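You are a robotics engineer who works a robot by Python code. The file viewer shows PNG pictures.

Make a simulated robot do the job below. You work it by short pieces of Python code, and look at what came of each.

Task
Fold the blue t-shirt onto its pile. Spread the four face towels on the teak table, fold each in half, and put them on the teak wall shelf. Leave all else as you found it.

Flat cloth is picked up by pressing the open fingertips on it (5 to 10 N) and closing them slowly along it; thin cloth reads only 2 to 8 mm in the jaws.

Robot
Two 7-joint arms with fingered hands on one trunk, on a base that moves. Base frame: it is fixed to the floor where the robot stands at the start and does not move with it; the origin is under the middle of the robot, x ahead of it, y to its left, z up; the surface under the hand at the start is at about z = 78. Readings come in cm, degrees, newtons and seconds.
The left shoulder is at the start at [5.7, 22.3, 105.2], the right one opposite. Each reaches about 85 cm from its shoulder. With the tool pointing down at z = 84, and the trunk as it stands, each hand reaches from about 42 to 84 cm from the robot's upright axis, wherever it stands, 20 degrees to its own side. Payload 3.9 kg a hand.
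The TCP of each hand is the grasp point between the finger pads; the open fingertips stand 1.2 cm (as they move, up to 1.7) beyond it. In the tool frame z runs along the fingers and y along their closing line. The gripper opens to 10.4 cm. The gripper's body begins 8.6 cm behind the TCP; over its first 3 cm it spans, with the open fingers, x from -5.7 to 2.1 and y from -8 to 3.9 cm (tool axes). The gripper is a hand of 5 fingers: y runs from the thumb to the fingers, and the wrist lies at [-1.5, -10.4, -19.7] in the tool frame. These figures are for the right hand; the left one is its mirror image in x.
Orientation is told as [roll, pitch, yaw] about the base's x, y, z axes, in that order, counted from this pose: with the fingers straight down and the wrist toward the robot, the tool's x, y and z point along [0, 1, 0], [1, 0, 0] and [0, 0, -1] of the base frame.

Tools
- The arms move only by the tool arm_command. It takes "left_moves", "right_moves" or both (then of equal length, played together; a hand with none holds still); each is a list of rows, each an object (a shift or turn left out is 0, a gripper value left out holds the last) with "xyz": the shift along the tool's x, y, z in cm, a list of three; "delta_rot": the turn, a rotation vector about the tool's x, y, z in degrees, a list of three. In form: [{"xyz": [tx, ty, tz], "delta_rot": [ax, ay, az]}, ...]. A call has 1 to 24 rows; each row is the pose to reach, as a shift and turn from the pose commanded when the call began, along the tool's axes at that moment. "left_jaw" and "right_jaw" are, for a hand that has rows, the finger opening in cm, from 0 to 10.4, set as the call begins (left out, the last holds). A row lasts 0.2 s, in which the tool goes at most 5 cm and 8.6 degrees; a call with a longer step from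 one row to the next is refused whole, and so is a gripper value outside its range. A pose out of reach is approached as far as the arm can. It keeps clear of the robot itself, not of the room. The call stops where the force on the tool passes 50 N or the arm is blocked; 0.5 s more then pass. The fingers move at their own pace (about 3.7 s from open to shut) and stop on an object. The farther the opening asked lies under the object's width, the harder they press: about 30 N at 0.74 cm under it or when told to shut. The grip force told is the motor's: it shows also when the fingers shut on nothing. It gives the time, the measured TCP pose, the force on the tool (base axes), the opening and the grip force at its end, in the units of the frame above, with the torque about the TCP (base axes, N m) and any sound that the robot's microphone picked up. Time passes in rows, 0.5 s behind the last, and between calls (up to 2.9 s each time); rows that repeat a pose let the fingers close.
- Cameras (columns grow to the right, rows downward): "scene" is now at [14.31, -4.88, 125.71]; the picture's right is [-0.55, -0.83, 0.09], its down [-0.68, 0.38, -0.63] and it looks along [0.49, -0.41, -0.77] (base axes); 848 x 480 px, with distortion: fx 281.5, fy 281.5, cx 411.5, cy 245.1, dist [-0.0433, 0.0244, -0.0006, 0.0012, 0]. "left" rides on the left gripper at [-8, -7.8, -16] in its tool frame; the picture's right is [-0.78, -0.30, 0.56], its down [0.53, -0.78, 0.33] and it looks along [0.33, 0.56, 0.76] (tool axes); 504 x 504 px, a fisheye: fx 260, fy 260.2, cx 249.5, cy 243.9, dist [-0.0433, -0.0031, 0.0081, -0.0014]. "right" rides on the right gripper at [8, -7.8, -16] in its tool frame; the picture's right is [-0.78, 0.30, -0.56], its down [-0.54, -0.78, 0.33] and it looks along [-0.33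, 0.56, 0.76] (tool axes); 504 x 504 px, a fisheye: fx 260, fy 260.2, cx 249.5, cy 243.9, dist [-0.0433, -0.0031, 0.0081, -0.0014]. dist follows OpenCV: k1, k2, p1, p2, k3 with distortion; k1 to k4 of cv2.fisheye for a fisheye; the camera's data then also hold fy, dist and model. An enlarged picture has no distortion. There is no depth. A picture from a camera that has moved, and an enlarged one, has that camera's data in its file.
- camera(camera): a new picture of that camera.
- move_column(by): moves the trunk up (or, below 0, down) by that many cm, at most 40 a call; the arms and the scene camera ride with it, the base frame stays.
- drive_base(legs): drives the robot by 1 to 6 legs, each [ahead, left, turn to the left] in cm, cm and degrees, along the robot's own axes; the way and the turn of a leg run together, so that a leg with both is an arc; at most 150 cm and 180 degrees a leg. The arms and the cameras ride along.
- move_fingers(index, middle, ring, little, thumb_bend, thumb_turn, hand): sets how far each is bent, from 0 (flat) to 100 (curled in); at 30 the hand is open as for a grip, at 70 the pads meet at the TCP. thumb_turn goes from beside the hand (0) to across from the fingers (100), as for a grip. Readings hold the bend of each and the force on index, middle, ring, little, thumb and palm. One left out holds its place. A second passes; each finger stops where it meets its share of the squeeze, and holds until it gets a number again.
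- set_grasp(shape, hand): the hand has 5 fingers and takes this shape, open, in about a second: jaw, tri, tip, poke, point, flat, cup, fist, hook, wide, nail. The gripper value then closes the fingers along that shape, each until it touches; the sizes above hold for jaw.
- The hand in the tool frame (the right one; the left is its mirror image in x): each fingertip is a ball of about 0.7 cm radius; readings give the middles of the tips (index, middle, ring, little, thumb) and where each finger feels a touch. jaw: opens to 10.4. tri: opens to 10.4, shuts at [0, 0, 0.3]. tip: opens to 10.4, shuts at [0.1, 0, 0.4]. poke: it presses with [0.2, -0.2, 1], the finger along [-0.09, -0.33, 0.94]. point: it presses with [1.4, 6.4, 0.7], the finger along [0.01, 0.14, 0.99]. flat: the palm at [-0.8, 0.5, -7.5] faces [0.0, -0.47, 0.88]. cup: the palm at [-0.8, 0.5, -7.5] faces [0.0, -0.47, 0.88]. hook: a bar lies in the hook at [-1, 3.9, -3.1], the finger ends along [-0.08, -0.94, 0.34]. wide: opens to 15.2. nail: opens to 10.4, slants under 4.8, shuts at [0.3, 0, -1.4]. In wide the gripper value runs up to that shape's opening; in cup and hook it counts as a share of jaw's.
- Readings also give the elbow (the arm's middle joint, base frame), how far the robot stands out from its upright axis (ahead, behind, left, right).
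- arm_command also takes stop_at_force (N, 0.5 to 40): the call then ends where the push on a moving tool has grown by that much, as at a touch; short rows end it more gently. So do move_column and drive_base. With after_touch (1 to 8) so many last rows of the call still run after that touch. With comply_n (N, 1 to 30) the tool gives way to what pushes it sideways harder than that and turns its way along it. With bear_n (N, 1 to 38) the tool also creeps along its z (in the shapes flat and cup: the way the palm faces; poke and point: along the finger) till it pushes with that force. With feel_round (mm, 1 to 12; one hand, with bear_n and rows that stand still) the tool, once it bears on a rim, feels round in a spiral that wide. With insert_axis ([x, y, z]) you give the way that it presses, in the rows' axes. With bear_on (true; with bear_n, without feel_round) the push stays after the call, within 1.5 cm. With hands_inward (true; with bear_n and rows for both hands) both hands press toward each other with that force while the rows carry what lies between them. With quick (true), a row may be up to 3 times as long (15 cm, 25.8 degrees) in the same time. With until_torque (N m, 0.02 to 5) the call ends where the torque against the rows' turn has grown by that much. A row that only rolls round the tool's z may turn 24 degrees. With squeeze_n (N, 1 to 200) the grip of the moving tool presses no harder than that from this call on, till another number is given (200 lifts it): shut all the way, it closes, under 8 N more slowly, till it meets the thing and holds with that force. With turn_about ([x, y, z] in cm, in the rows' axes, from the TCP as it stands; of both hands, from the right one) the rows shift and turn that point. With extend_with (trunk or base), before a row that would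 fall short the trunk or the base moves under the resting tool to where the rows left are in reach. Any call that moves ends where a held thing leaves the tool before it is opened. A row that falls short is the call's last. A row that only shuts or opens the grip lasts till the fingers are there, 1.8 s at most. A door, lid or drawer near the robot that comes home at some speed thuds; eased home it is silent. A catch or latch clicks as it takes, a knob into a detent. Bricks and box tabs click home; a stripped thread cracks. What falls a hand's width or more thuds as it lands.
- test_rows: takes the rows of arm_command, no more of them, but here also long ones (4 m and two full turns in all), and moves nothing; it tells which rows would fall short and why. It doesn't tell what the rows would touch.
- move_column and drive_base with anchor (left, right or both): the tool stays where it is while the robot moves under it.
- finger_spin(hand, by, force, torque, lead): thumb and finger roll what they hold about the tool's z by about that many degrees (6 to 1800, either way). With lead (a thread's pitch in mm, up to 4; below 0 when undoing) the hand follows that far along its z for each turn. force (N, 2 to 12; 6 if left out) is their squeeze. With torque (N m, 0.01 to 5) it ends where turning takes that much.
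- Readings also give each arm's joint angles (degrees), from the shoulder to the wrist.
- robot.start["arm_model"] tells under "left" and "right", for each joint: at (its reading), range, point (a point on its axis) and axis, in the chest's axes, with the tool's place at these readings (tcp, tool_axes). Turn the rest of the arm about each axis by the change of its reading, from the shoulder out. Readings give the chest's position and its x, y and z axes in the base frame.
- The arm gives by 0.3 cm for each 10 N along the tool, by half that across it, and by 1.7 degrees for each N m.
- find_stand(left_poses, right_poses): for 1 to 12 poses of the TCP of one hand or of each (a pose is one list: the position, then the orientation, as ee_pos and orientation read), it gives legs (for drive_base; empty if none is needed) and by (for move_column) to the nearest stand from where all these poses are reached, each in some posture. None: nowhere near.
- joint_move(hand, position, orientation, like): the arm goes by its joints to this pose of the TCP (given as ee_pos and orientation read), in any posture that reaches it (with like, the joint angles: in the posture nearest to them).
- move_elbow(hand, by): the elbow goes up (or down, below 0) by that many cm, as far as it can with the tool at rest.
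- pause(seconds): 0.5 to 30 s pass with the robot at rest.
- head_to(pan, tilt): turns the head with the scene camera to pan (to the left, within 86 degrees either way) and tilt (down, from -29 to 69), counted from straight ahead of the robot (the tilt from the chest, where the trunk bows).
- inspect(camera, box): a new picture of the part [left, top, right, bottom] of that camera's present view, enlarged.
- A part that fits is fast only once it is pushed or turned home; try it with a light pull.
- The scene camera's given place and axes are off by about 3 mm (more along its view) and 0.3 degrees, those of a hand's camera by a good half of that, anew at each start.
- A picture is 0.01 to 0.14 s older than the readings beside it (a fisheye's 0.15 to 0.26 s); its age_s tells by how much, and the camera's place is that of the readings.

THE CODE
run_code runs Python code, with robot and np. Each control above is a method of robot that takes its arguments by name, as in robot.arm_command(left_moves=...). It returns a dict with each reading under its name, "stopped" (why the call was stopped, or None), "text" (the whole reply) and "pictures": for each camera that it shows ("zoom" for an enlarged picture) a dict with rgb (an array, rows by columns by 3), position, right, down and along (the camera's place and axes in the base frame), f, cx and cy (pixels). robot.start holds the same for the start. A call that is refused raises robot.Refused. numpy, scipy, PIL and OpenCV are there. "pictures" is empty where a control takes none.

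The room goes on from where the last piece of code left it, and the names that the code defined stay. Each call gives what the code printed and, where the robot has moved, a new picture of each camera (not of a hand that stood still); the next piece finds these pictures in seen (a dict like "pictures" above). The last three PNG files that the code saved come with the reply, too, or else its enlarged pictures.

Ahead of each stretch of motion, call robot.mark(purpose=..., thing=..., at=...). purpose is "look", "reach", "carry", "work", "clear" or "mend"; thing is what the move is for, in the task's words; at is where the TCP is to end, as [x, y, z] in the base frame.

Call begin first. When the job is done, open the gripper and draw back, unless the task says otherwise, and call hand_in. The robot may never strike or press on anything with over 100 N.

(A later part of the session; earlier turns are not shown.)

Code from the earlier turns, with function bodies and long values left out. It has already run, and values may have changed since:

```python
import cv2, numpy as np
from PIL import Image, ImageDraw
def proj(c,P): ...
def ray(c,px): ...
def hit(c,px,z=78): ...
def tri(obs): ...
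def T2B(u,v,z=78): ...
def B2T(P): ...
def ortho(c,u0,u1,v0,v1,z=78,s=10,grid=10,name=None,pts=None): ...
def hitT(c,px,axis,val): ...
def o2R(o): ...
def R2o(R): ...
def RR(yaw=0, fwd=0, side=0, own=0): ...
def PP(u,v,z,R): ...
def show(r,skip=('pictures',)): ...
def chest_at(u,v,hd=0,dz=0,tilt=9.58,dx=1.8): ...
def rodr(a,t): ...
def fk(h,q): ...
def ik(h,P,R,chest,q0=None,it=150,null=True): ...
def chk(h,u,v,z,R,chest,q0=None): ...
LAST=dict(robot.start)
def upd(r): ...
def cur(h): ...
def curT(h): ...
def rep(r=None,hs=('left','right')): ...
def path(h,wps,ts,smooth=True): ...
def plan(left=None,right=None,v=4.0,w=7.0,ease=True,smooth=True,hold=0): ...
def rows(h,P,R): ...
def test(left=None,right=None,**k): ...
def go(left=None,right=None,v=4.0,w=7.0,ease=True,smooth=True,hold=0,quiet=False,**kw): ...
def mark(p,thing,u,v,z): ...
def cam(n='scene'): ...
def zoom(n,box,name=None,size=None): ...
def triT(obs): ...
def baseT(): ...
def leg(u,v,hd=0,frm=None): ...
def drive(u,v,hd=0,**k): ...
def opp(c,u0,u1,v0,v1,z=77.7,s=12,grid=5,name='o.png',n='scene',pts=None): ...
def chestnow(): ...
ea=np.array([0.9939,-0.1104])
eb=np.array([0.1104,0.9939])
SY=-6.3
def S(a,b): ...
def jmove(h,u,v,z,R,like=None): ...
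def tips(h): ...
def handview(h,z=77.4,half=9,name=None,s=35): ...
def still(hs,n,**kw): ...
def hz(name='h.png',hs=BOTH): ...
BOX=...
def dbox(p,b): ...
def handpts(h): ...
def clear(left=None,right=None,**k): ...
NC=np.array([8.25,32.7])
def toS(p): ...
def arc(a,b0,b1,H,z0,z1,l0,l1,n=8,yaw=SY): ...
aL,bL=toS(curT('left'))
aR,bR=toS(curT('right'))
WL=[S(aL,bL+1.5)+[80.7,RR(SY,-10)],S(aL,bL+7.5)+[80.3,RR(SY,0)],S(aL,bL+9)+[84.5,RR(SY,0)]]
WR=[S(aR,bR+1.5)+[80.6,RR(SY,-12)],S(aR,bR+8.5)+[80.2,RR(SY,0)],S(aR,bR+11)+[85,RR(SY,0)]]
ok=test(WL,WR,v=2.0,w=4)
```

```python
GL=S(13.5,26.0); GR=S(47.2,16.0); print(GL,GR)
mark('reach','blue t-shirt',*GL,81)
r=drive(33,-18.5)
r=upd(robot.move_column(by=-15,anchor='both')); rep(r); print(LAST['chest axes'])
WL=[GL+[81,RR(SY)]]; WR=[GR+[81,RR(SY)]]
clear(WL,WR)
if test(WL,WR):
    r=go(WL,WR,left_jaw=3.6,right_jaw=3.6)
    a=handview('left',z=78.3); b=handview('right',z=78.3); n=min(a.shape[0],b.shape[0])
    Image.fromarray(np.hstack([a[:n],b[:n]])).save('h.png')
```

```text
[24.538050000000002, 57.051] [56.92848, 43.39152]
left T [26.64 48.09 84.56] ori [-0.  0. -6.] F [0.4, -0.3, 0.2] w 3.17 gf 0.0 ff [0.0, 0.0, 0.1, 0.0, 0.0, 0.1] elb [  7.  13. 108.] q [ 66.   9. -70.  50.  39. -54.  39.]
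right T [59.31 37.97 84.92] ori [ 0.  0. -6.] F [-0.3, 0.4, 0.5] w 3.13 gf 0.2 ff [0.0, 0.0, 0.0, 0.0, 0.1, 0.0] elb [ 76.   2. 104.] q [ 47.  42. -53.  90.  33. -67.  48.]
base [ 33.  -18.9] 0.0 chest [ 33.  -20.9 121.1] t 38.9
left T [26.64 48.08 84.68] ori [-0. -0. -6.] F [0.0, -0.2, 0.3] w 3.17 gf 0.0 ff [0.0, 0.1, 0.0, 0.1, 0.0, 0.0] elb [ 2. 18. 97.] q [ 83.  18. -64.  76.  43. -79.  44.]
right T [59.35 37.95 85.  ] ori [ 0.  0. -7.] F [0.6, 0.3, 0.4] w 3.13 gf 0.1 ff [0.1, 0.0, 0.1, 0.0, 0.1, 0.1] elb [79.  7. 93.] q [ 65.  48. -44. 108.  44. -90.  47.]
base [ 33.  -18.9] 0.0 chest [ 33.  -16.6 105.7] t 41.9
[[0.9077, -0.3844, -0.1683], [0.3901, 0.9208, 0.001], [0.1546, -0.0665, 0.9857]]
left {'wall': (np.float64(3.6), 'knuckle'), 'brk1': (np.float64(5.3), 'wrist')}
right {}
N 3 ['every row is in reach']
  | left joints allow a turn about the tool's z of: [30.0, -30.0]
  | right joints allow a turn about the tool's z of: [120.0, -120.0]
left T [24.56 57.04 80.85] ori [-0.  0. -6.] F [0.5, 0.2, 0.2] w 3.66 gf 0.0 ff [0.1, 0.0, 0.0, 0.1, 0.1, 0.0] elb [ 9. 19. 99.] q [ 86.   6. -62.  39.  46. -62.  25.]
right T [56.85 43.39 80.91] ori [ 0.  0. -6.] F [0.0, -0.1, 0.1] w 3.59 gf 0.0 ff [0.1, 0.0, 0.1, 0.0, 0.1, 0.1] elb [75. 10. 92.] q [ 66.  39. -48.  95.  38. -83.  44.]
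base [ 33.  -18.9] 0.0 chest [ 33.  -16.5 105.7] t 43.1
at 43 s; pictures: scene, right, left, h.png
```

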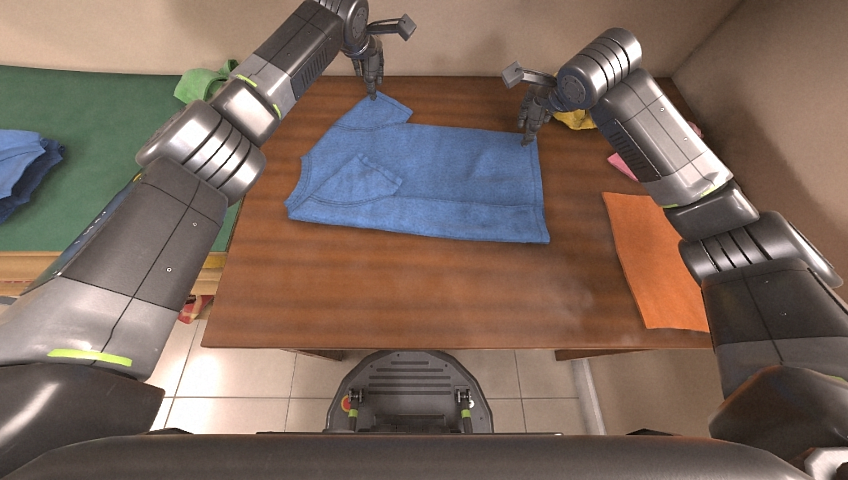

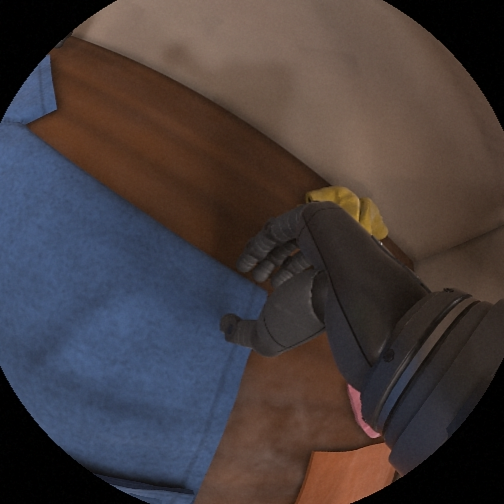

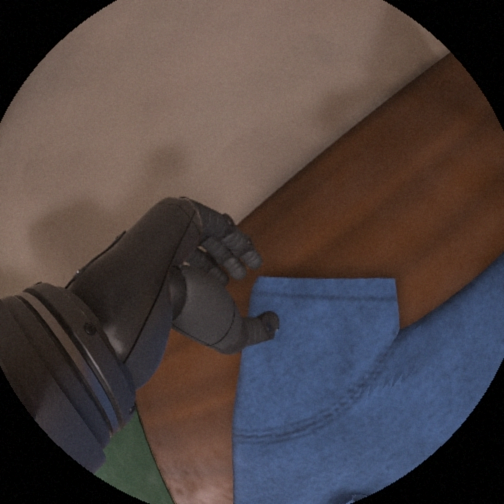

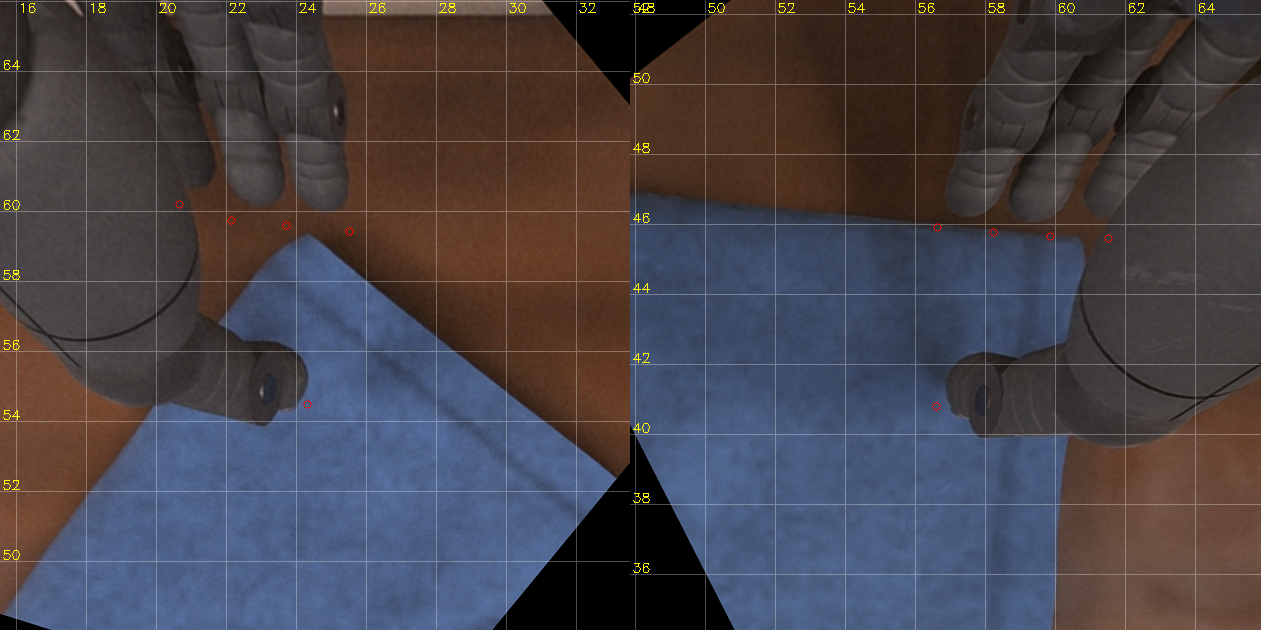

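```python
def press(d,n=8,bear=7):
    # d: hand -> lateral tool shift [x,y] made in the first rows
    r=upd(robot.arm_command(**{h+'_moves':[{'xyz':[s[0]*min(1,(i+1)/2),s[1]*min(1,(i+1)/2),0]} for i in range(n)] for h,s in d.items()},bear_n=bear)); rep(r,tuple(d)); return r
def close(d,bear=7,extra=2,**kw):
    # d: hand -> share of the half opening that the hand travels along tool y while closing (-1: thumb stays, +1: fingers stay)
    w=max(LAST[h+'_gripper_width'] for h in d); n=int(np.ceil(w/0.56))+extra
    mv={h+'_moves':[{'xyz':[0,float(s*min(LAST[h+'_gripper_width']/2,0.28*(i+1))),0]} for i in range(n)] for h,s in d.items()}
    r=upd(robot.arm_command(**mv,**{h+'_jaw':0 for h in d},**({'bear_n':bear} if bear else {}),**kw)); rep(r,tuple(d)); return r
mark('reach','blue t-shirt',*GL,79.3)
press({'left':[0,0],'right':[0,0.4]})
close({'left':-1,'right':-1}); hz()
zc=opp(cam(),0,70,10,62,z=78.5,s=16,pts=[S(a,-9.9) for a in range(0,51,5)]+[S(a,9.9) for a in range(0,51,5)])
```

```text
| left joints allow a turn about the tool's z of: [30.0, -30.0]
  | right joints allow a turn about the tool's z of: [120.0, -110.0]
left T [24.6  57.03 79.12] ori [-0.  0. -6.] F [0.3, -0.3, 8.8] w 3.66 gf 0.0 ff [0.0, 0.0, 0.0, 0.1, 0.0, 0.0] elb [10. 19. 98.] q [ 85.   5. -61.  36.  46. -60.  24.]
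right T [56.92 43.8  79.39] ori [ 0.  0. -6.] F [-0.3, 0.3, 8.8] w 3.52 gf 0.1 ff [0.0, 0.0, 0.1, 0.0, 0.1, 0.0] elb [74. 10. 91.] q [ 65.  39. -48.  92.  37. -80.  44.]
base [ 33.  -18.9] 0.0 chest [ 32.9 -16.8 105.7] t 45.3
  | left joints allow a turn about the tool's z of: [40.0, -50.0]
  | right joints allow a turn about the tool's z of: [130.0, -130.0]
left T [24.51 55.24 79.18] ori [-0.  0. -6.] F [-0.7, -0.7, 7.6] w 0.0 gf 30.0 ff [0.0, 0.1, 0.1, 0.0, 0.1, 0.0] elb [ 7. 19. 97.] q [ 83.   9. -62.  48.  44. -63.  29.]
right T [56.68 42.07 79.47] ori [ 0. -0. -6.] F [0.1, 1.1, 6.2] w 0.0 gf 29.9 ff [0.0, 0.1, 0.0, 0.0, 0.0, 0.0] elb [75.  9. 91.] q [ 63.  40. -48.  97.  37. -82.  46.]
base [ 33.  -18.9] 0.0 chest [ 32.9 -16.7 105.7] t 47.6
at 48 s; pictures: scene, right, left, h.png, o.png
```

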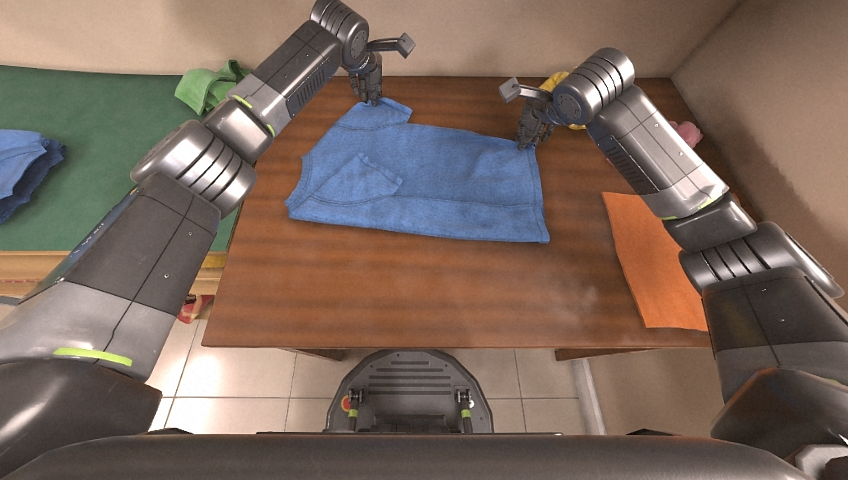

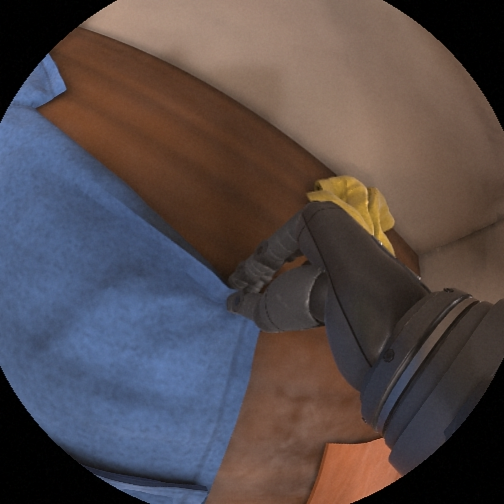

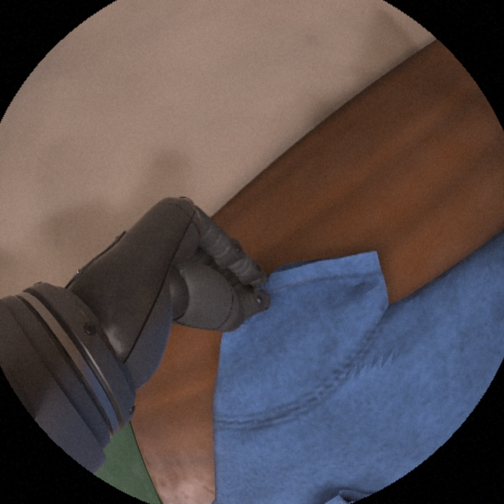

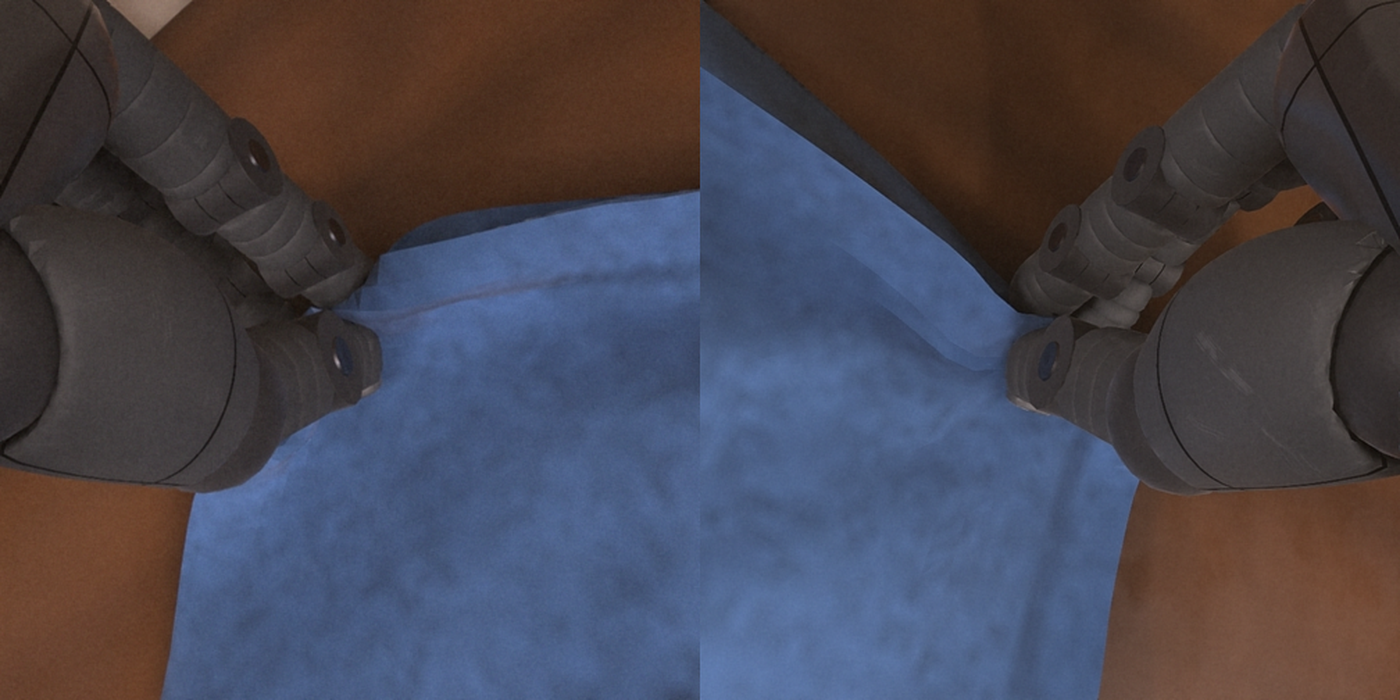

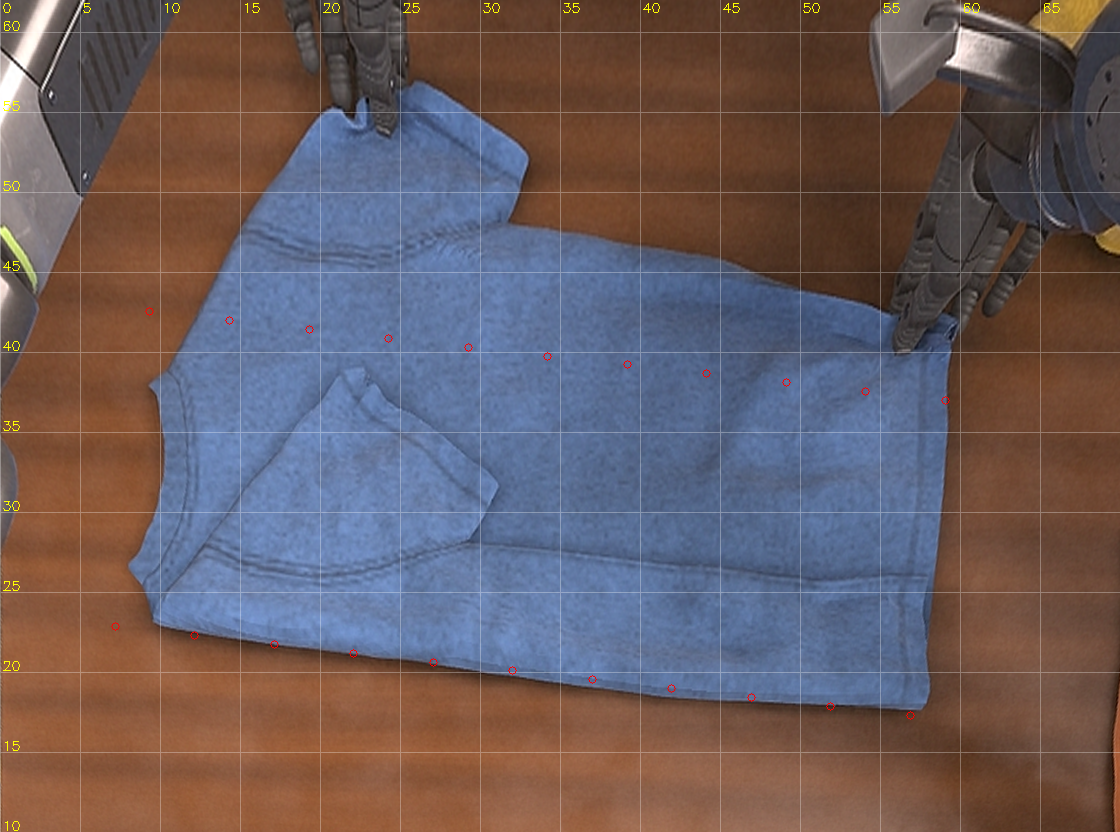

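```python
aL,bL=toS(curT('left')); aR,bR=toS(curT('right')); print(aL,bL,aR,bR)
WL=arc(aL,bL,-2.0,9.7,79.2,81.2,0,22); WR=arc(aR,bR,6.6,5,79.5,80.6,0,28)
clear(WL,WR); ok=test(WL,WR,v=2.5)
if ok:
    mark('work','blue t-shirt',*WL[-1][:3]); r=go(WL,WR,v=2.5)
    zc=opp(cam(),0,70,10,62,z=78.5,s=16,pts=[S(a,-9.9) for a in range(0,51,5)]+[S(a,9.9) for a in range(0,51,5)])
```

```text
13.668465086820436 24.19325646456009 47.09765637329484 14.659273747101778
left {'teak': (np.float64(2.5), 'wrist'), 'brk1': (np.float64(4.2), 'wrist')}
right {}
N 17 ['every row is in reach']
  | left joints allow a turn about the tool's z of: [270.0, -70.0]
  | right joints allow a turn about the tool's z of: [100.0, -280.0]
left T [21.55 29.24 80.8 ] ori [  3. -22.  -7.] F [0.3, 0.7, -0.1] w 0.0 gf 29.8 ff [0.0, 0.0, 0.0, 0.0, 0.0, 0.0] elb [-10.   7.  90.] q [ 60.  43. -70. 134.   6. -88.  70.]
right T [55.83 34.03 80.26] ori [  3. -28.  -7.] F [0.2, 0.4, 1.1] w 0.0 gf 29.5 ff [0.0, 0.0, 0.0, 0.0, 0.0, 0.1] elb [81. -1. 88.] q [ 40.  54. -48. 129.   1. -72.  71.]
base [ 33.  -18.9] 0.0 chest [ 32.9 -16.7 105.7] t 52.4
at 53 s; pictures: scene, right, left, o.png
```

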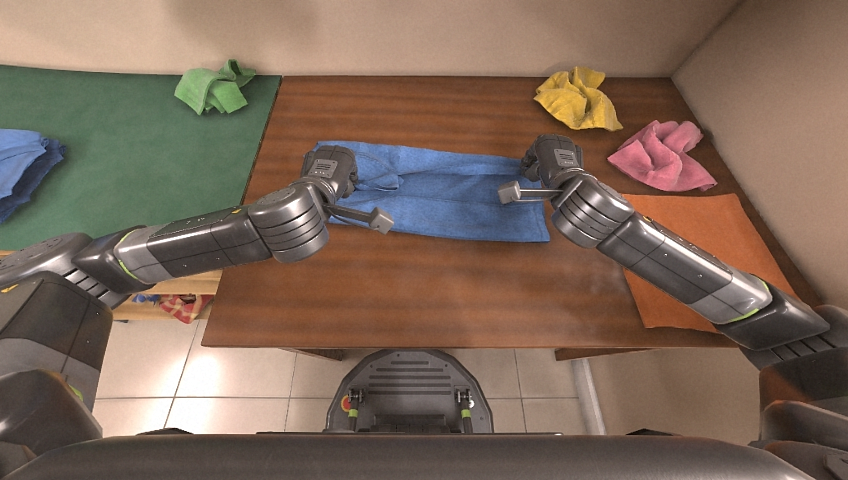

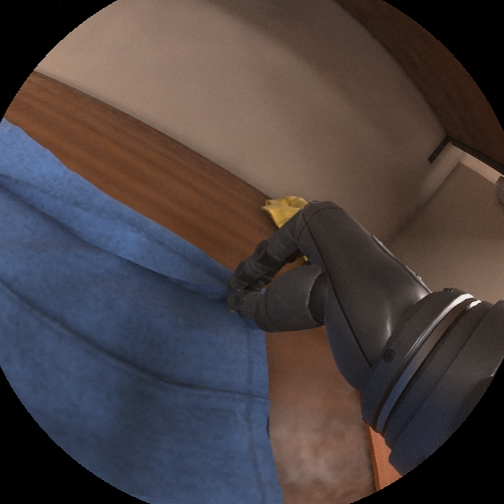

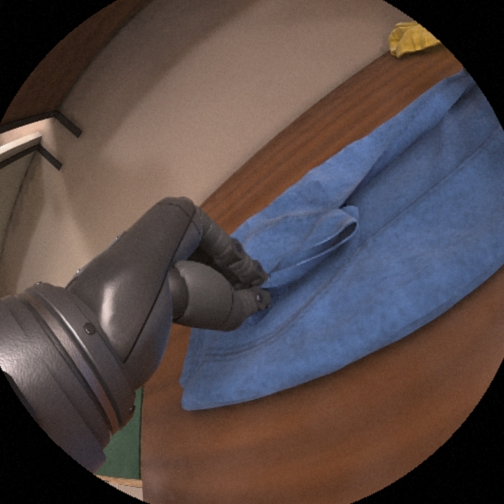

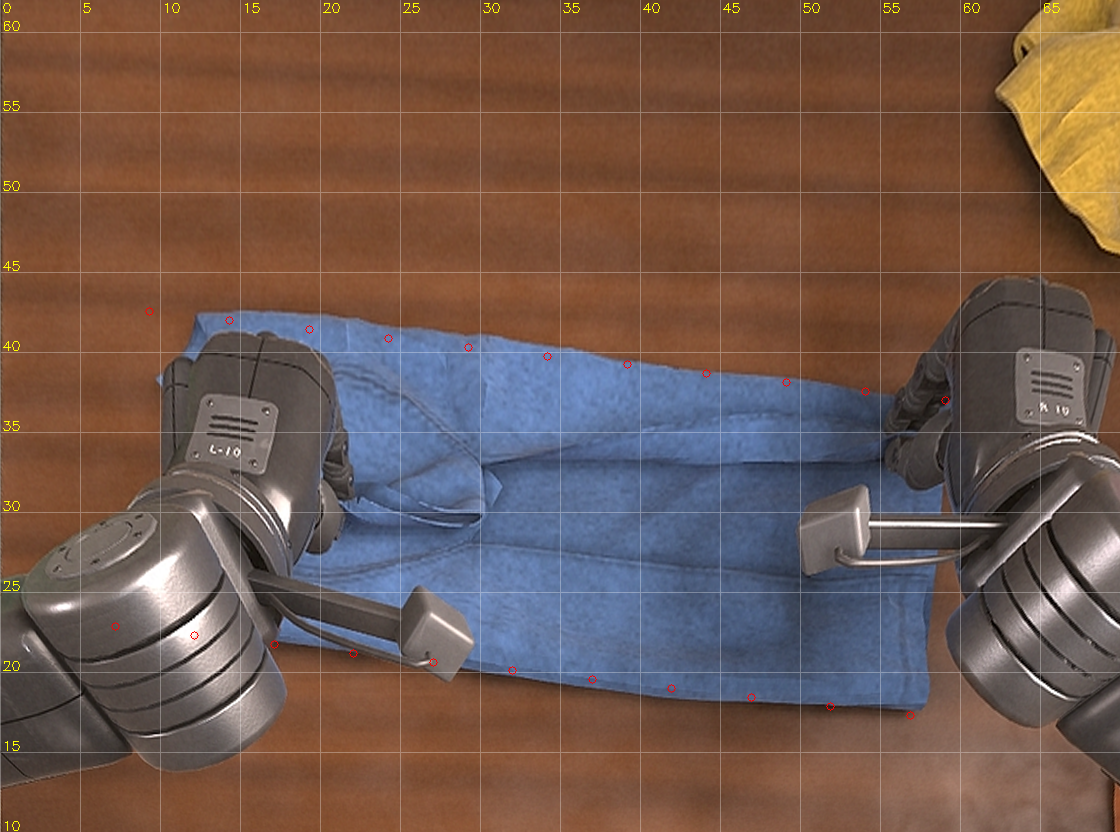

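```python
aL,bL=toS(curT('left')); aR,bR=toS(curT('right'))
WL=[S(aL,bL-1.5)+[81.0,RR(SY,11)],S(aL,bL-7.5)+[80.7,RR(SY,0)],S(aL,bL-8.5)+[85,RR(SY,-3)]]
WR=[S(aR,bR-1.5)+[80.5,RR(SY,12)],S(aR,bR-8.5)+[80.15,RR(SY,0)],S(aR,bR-10.5)+[85,RR(SY,0)]]
ok=test(WL,WR,v=2.0,w=4)
if ok:
    mark('clear','blue t-shirt',*WL[-1][:3]); r=go(WL,WR,v=2.0,w=4,left_jaw=3,right_jaw=3)
    zc=opp(cam(),0,70,10,50,z=78.7,s=18,pts=[S(a,-9.9) for a in range(0,51,5)]+[S(a,9.9) for a in range(0,51,5)])
```

```text
N 12 ['every row is in reach']
  | left joints allow a turn about the tool's z of: [250.0, -120.0]
  | right joints allow a turn about the tool's z of: [90.0, -250.0]
left T [20.64 20.76 84.93] ori [-1.  3. -6.] F [0.0, -0.8, -0.1] w 3.17 gf 0.0 ff [0.0, 0.1, 0.1, 0.0, 0.1, 0.0] elb [-10.  10.  95.] q [  73.   43.  -61.  140.   50. -104.   74.]
right T [54.63 23.57 84.93] ori [ 0. -0. -6.] F [-0.2, -0.1, 0.2] w 3.1 gf 0.1 ff [0.0, 0.0, 0.0, 0.0, 0.0, 0.0] elb [81.  3. 92.] q [  56.   53.  -41.  139.   44. -104.   66.]
base [ 33.  -18.9] 0.0 chest [ 32.9 -16.7 105.6] t 55.5
at 56 s; pictures: scene, right, left, o.png
```

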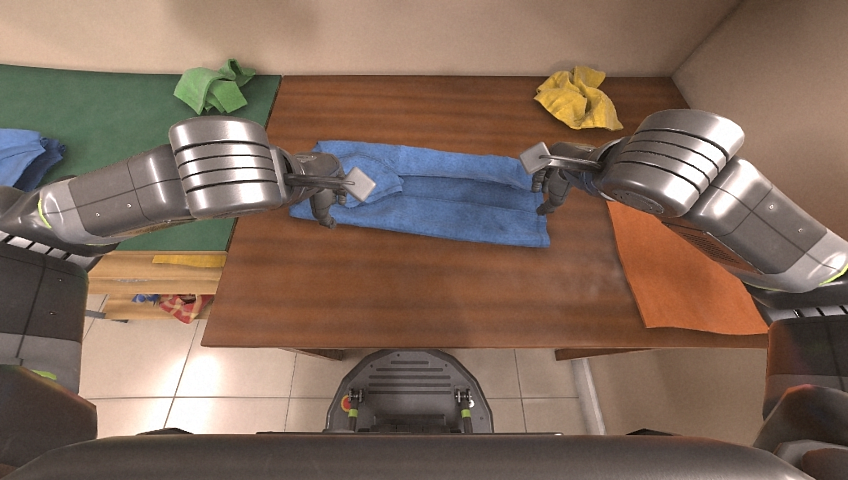

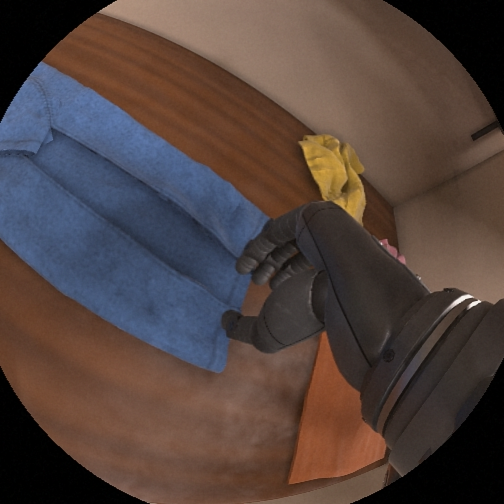

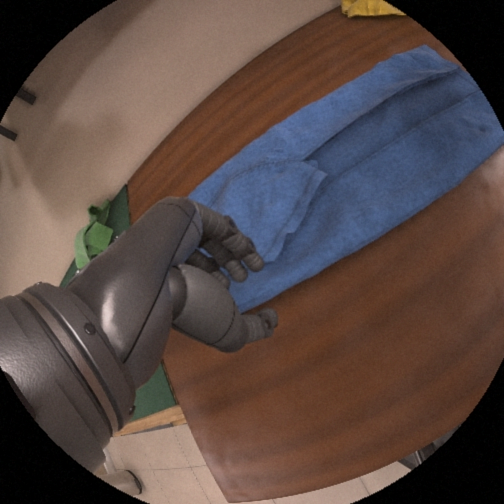

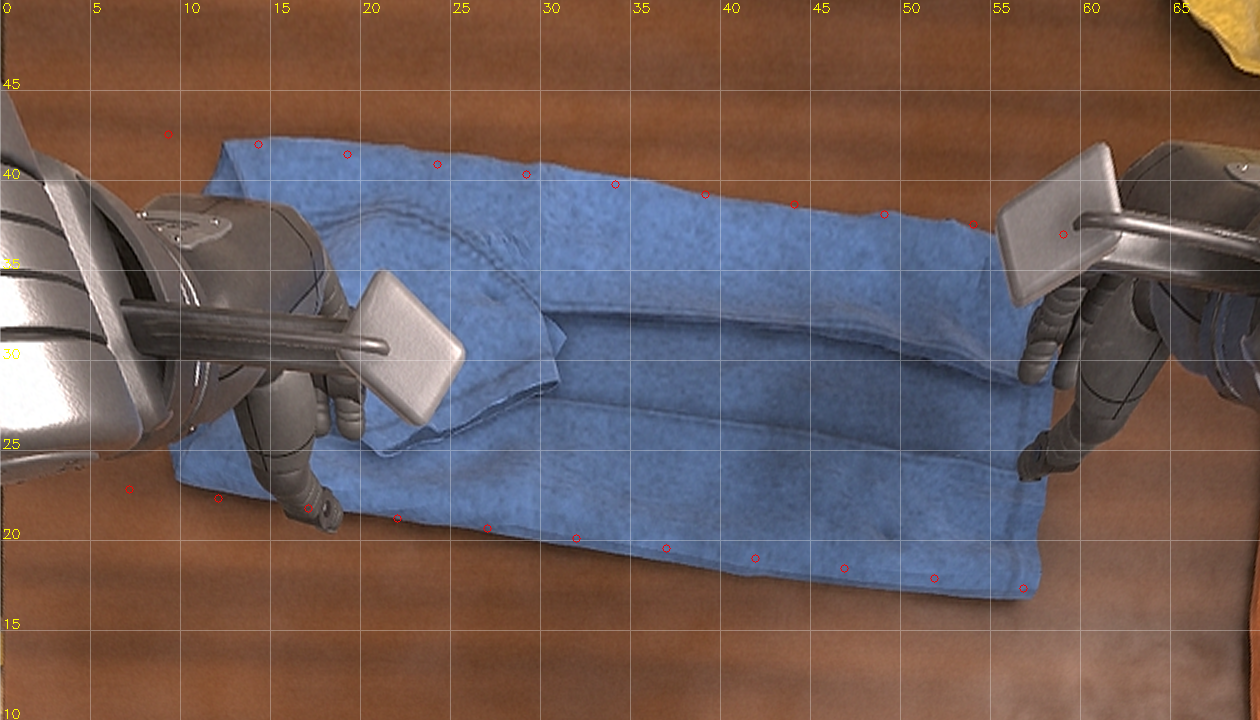

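```python
YL=SY-90; YR=SY+90
def chest_model(u,v,hd,dz):
    return chest_at(u,v,hd,dz,tilt=np.interp(dz,[0,15.4],[9.7,1.0]),dx=np.interp(dz,[0,15.4],[2.2,-2.4]))
for hd,dz in((20,0),(20,8),(15,4)):
    ch=chest_model(33,-19,hd,dz); print('--',hd,dz)
    for a,z,fw in((47,79.5,0),(26,91,20),(6,81,15),(3,79.5,10),(3,100,25)):
        chk('left',*np.round(S(a,-8),1),z,RR(YL,0),ch,LAST['left_joint angles']); chk('right',*np.round(S(a,6.5),1),z,RR(YR,fw,-50 if z==100 else 0),ch,LAST['right_joint angles'])
```

```text
-- 20 0
left (np.float64(54.1), np.float64(19.6), 79.5) err 5.5 5.0 q [ 81. -21. -83.  67.  86. -64. -29.] elb [13. 10. 96.] wr [40. 25. 98.] marg 2
right (np.float64(55.7), np.float64(34.0), 79.5) err 0.0 0.0 q [ 16.  76.  -5. 102. 106. -72. -55.] elb [81.  8. 97.] wr [66. 34. 99.] marg 42
left (np.float64(33.2), np.float64(21.9), 91) err 0.0 0.0 q [ 92.   4. -71.  90. 102. -77. -33.] elb [ -2.  10. 101.] wr [ 23.  25. 111.] marg 27
right (np.float64(34.8), np.float64(36.3), 91) err 0.0 0.0 q [ 79.  61. -57. 117.  79. -66. -17.] elb [ 72.  20. 100.] wr [ 45.  30. 110.] marg 27
left (np.float64(13.3), np.float64(24.1), 81) err 0.0 0.0 q [ 79.  27. -67.  87. 103. -84. -60.] elb [-12.   1.  95.] wr [  3.  27. 101.] marg 31
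right (np.float64(14.9), np.float64(38.5), 81) err 0.0 0.0 q [ 77.  25. -66.  89.  60. -62. -11.] elb [54. 25. 94.] wr [ 25.  34. 100.] marg 48
left (np.float64(10.3), np.float64(24.4), 79.5) err 0.0 0.0 q [ 77.  29. -66.  85. 103. -85. -66.] elb [-13.   0.  95.] wr [ 0. 27. 99.] marg 30
right (np.float64(11.9), np.float64(38.8), 79.5) err 0.0 0.0 q [ 77.  19. -65.  79.  64. -62. -14.] elb [50. 25. 94.] wr [22. 36. 99.] marg 42
left (np.float64(10.3), np.float64(24.4), 100) err 0.0 0.0 q [ 99.  26. -62.  79. 117. -98. -54.] elb [-12.   3. 106.] wr [  0.  27. 120.] marg 17
right (np.float64(11.9), np.float64(38.8), 100) err 0.0 0.0 q [ 67.  33. -50. 105.  42. -27.  12.] elb [59. 23. 91.] wr [ 32.  31. 104.] marg 39
-- 20 8
left (np.float64(54.1), np.float64(19.6), 79.5) err 6.9 5.9 q [ 65. -21. -83.  56.  80. -62. -41.] elb [15.  6. 99.] wr [39. 24. 97.] marg 2
right (np.float64(55.7), np.float64(34.0), 79.5) err 0.0 0.0 q [ 18.  67. -17.  92.  99. -68. -62.] elb [ 79.   7. 101.] wr [66. 34. 99.] marg 47
left (np.float64(33.2), np.float64(21.9), 91) err 0.0 0.0 q [ 78.   4. -73.  85.  95. -75. -41.] elb [ -0.   6. 104.] wr [ 23.  25. 111.] marg 27
right (np.float64(34.8), np.float64(36.3), 91) err 0.0 0.0 q [ 62.  57. -55. 112.  70. -59. -22.] elb [ 72.  17. 104.] wr [ 45.  30. 110.] marg 32
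left (np.float64(13.3), np.float64(24.1), 81) err 0.0 0.0 q [ 66.  23. -66.  76.  96. -82. -71.] elb [-9. -1. 99.] wr [  3.  27. 101.] marg 33
right (np.float64(14.9), np.float64(38.5), 81) err 0.0 0.0 q [ 63.  20. -62.  78.  56. -56. -20.] elb [53. 21. 98.] wr [ 25.  34. 100.] marg 43
left (np.float64(10.3), np.float64(24.4), 79.5) err 0.0 0.0 q [ 65.  24. -64.  72.  96. -83. -76.] elb [-9. -2. 99.] wr [ 0. 27. 99.] marg 32
right (np.float64(11.9), np.float64(38.8), 79.5) err 0.0 0.0 q [ 64.  13. -61.  66.  61. -56. -25.] elb [49. 21. 98.] wr [22. 36. 99.] marg 36
left (np.float64(10.3), np.float64(24.4), 100) err 0.0 0.0 q [ 87.  26. -64.  77. 111. -94. -62.] elb [-11.   1. 110.] wr [  0.  27. 120.] marg 21
right (np.float64(11.9), np.float64(38.8), 100) err 0.0 0.0 q [ 59.  33. -57.  97.  38. -14.  11.] elb [60. 20. 98.] wr [ 32.  31. 104.] marg 47
-- 15 4
left (np.float64(54.1), np.float64(19.6), 79.5) err 0.1 0.1 q [ 71. -21. -80.  66.  78. -65. -31.] elb [16. 10. 96.] wr [44. 22. 99.] marg 2
right (np.float64(55.7), np.float64(34.0), 79.5) err 0.0 0.0 q [ 37.  67. -30.  94. 101. -72. -58.] elb [80.  7. 98.] wr [66. 34. 99.] marg 43
left (np.float64(33.2), np.float64(21.9), 91) err 0.0 0.0 q [ 84.  11. -71.  93.  98. -75. -33.] elb [ -2.  10. 103.] wr [ 23.  25. 111.] marg 34
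right (np.float64(34.8), np.float64(36.3), 91) err 0.0 0.0 q [ 74.  51. -59. 111.  74. -63. -21.] elb [ 72.  18. 102.] wr [ 45.  30. 110.] marg 33
left (np.float64(13.3), np.float64(24.1), 81) err 0.0 0.0 q [ 70.  33. -64.  88. 100. -81. -63.] elb [-12.   1.  97.] wr [  3.  27. 101.] marg 34
right (np.float64(14.9), np.float64(38.5), 81) err 0.0 0.0 q [ 71.  16. -66.  78.  59. -59. -19.] elb [53. 22. 96.] wr [ 25.  34. 100.] marg 39
left (np.float64(10.3), np.float64(24.4), 79.5) err 0.0 0.0 q [ 68.  34. -63.  85. 100. -83. -68.] elb [-13.  -0.  96.] wr [ 0. 27. 99.] marg 32
right (np.float64(11.9), np.float64(38.8), 79.5) err 0.0 0.0 q [ 72.   9. -65.  66.  64. -58. -24.] elb [49. 21. 96.] wr [22. 36. 99.] marg 32
left (np.float64(10.3), np.float64(24.4), 100) err 0.0 0.0 q [ 92.  34. -62.  85. 115. -95. -55.] elb [-13.   3. 108.] wr [  0.  27. 120.] marg 20
right (np.float64(11.9), np.float64(38.8), 100) err 0.0 0.0 q [ 66.  27. -57.  97.  45. -19.   6.] elb [60. 20. 95.] wr [ 32.  31. 104.] marg 47
at 56 s; pictures: none, as the robot has not moved
```

```python
GL=S(48.4,-8.6); GR=S(48.6,6.6); print(GL,GR)
mark('reach','blue t-shirt',*GL,81.5)
r=drive(36,-19,14)
pl=curT('left'); pr=curT('right')
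WL=[[(pl[0]+GL[0])/2,21,86,RR(-48)],GL+[81.5,RR(YL)]]; WR=[[(pr[0]+GR[0])/2+2,32,86,RR(48)],GR+[81.5,RR(YR)]]
clear(WL,WR)
if test(WL,WR):
    r=go(WL,WR,left_jaw=3.6,right_jaw=3.6)
    a=handview('left',z=78.6); b=handview('right',z=78.6); n=min(a.shape[0],b.shape[0])
    Image.fromarray(np.hstack([a[:n],b[:n]])).save('h.png')
    zc=opp(cam(),0,70,10,50,z=78.7,s=18,pts=[S(a,-9.9) for a in range(0,51,5)]+[S(a,9.9) for a in range(0,51,5)])
```

```text
[55.405319999999996, 18.8091] [57.28218, 33.8943]
left T [14.47 16.58 84.94] ori [-1.  3.  8.] F [0.1, 0.0, 0.0] w 3.17 gf 0.1 ff [0.0, 0.0, 0.0, 0.0, 0.0, 0.1] elb [-13.  -1.  95.] q [  73.   43.  -61.  140.   50. -104.   74.]
right T [46.79 27.54 84.93] ori [ 0. -0.  8.] F [0.1, 0.3, 0.2] w 3.1 gf 0.0 ff [0.0, 0.0, 0.0, 0.0, 0.1, 0.0] elb [77. 14. 92.] q [  56.   53.  -41.  139.   44. -104.   66.]
base [ 36.  -18.7] 14.1 chest [ 35.4 -16.8 105.6] t 56.9
left {}
right {'teak': (np.float64(4.5), 'wrist')}
N 18 ['every row is in reach']
  | left joints allow a turn about the tool's z of: [30.0, -70.0]
  | right joints allow a turn about the tool's z of: [110.0, -140.0]
left T [55.44 18.78 81.48] ori [  0.  -0. -96.] F [0.2, -0.1, 0.2] w 3.7 gf 0.0 ff [0.0, 0.0, 0.1, 0.0, 0.0, 0.0] elb [16. 14. 99.] q [ 89. -15. -86.  79.  90. -59. -20.]
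right T [57.34 33.86 81.49] ori [-0. -0. 84.] F [-0.2, 0.0, 0.2] w 3.59 gf 0.0 ff [0.0, 0.0, 0.1, 0.1, 0.0, 0.0] elb [83.  9. 96.] q [ 46.  68. -29. 101. 102. -77. -49.]
base [ 36.  -18.7] 14.1 chest [ 35.7 -16.7 105.6] t 61.7
at 62 s; pictures: scene, right, left, h.png, o.png
```

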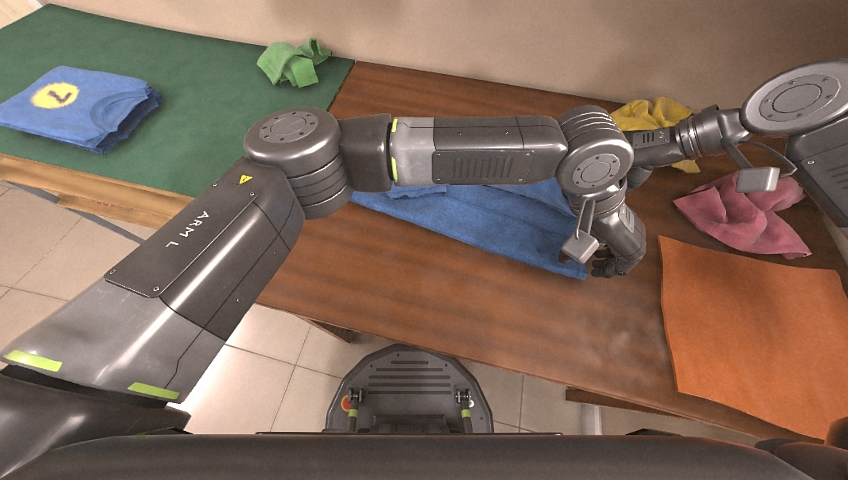

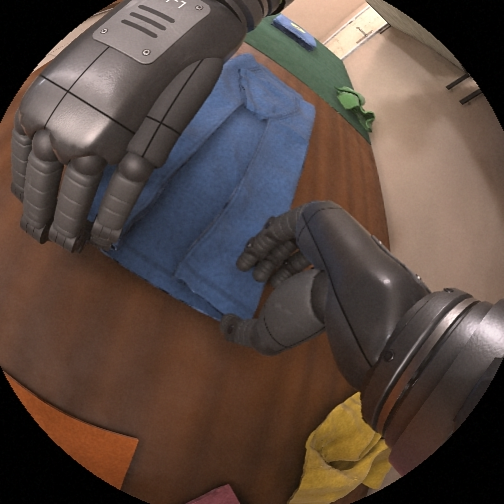

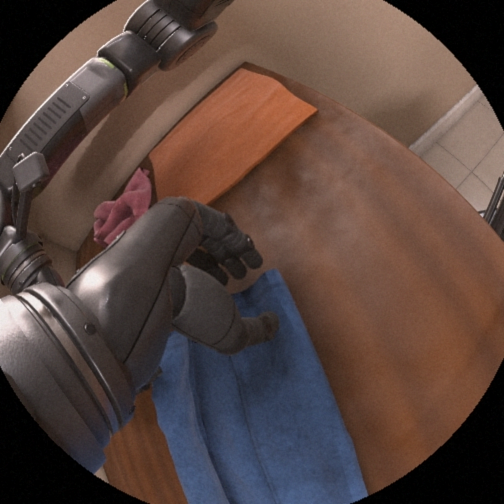

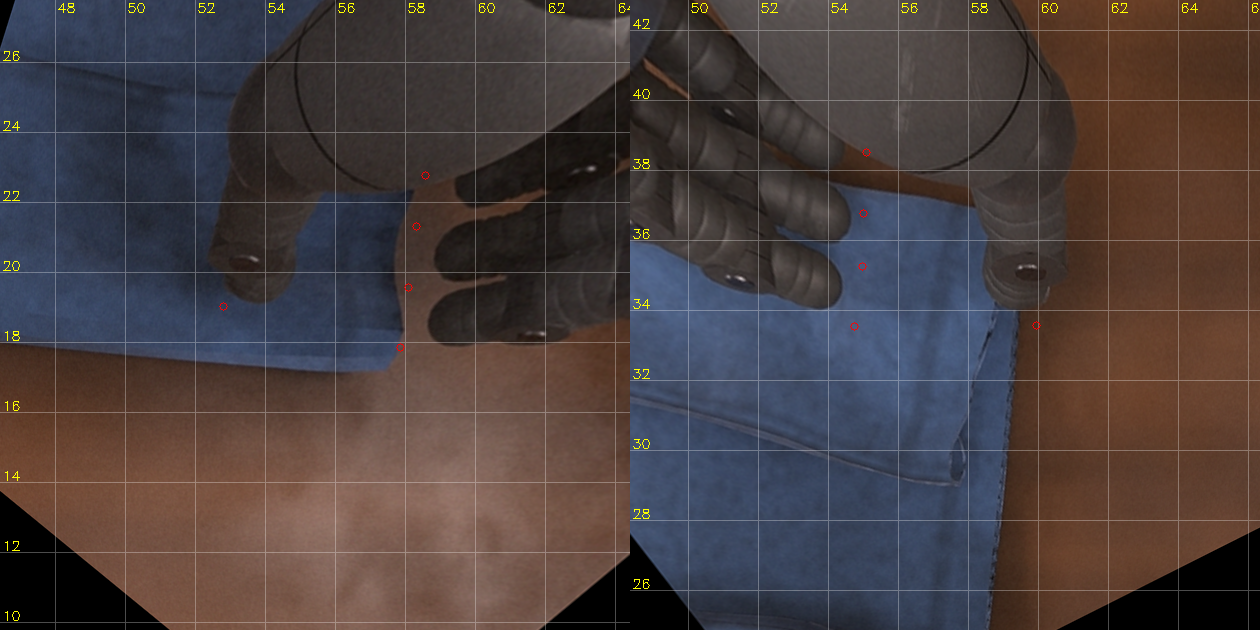

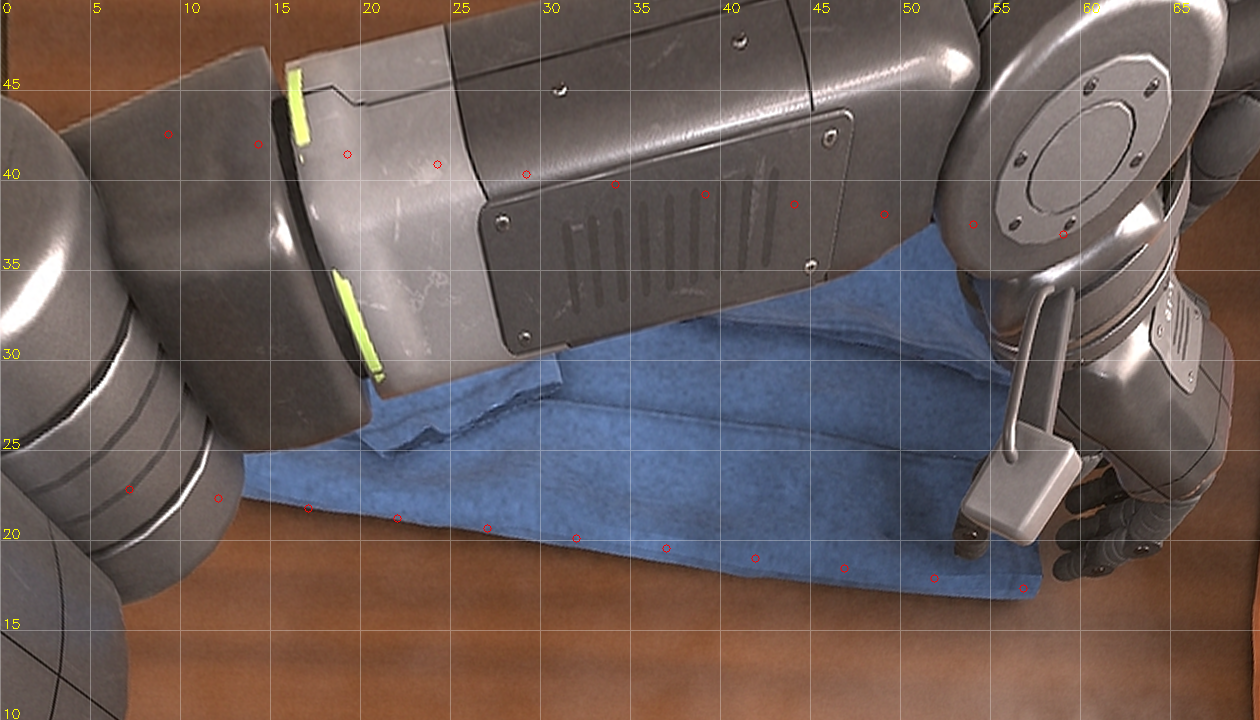

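```python
mark('reach','blue t-shirt',*GL,79.5)
press({'left':[0.4,0.2],'right':[-0.5,0.1]},n=9)
close({'left':-1,'right':1}); hz()
aL,bL=toS(curT('left')); aR,bR=toS(curT('right')); print(aL,bL,aR,bR)
```

```text
| left joints allow a turn about the tool's z of: [20.0, -70.0]
  | right joints allow a turn about the tool's z of: [110.0, -140.0]
left T [55.63 19.12 79.4 ] ori [  0.   0. -96.] F [0.0, 0.4, 8.3] w 3.56 gf 0.0 ff [0.0, 0.1, 0.0, 0.1, 0.1, 0.0] elb [16. 13. 98.] q [ 86. -16. -87.  77.  89. -58. -22.]
right T [57.25 34.36 79.46] ori [-0. -0. 84.] F [0.5, -0.6, 5.8] w 3.63 gf 0.0 ff [0.0, 0.0, 0.1, 0.0, 0.0, 0.0] elb [83.  9. 95.] q [ 44.  67. -30.  99. 101. -75. -51.]
base [ 36.  -18.7] 14.1 chest [ 35.6 -16.8 105.6] t 63.9
  | left joints allow a turn about the tool's z of: [30.0, -80.0]
  | right joints allow a turn about the tool's z of: [110.0, -140.0]
left T [53.9  19.38 79.44] ori [  0.  -0. -96.] F [0.2, 0.2, 5.1] w 0.0 gf 29.8 ff [0.1, 0.1, 0.1, 0.0, 0.0, 0.0] elb [14. 13. 98.] q [ 86. -13. -87.  80.  89. -59. -22.]
right T [55.4  34.64 79.52] ori [-0. -0. 84.] F [0.8, -0.1, 7.0] w 0.0 gf 29.8 ff [0.0, 0.0, 0.1, 0.1, 0.1, 0.1] elb [82. 10. 94.] q [ 47.  64. -31.  99.  98. -76. -49.]
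base [ 36.  -18.7] 14.1 chest [ 35.6 -16.8 105.6] t 66.3
46.84367026701978 -8.196910225221492 46.64732260373417 7.1332760340053145
at 68 s; pictures: scene, right, left, h.png
```

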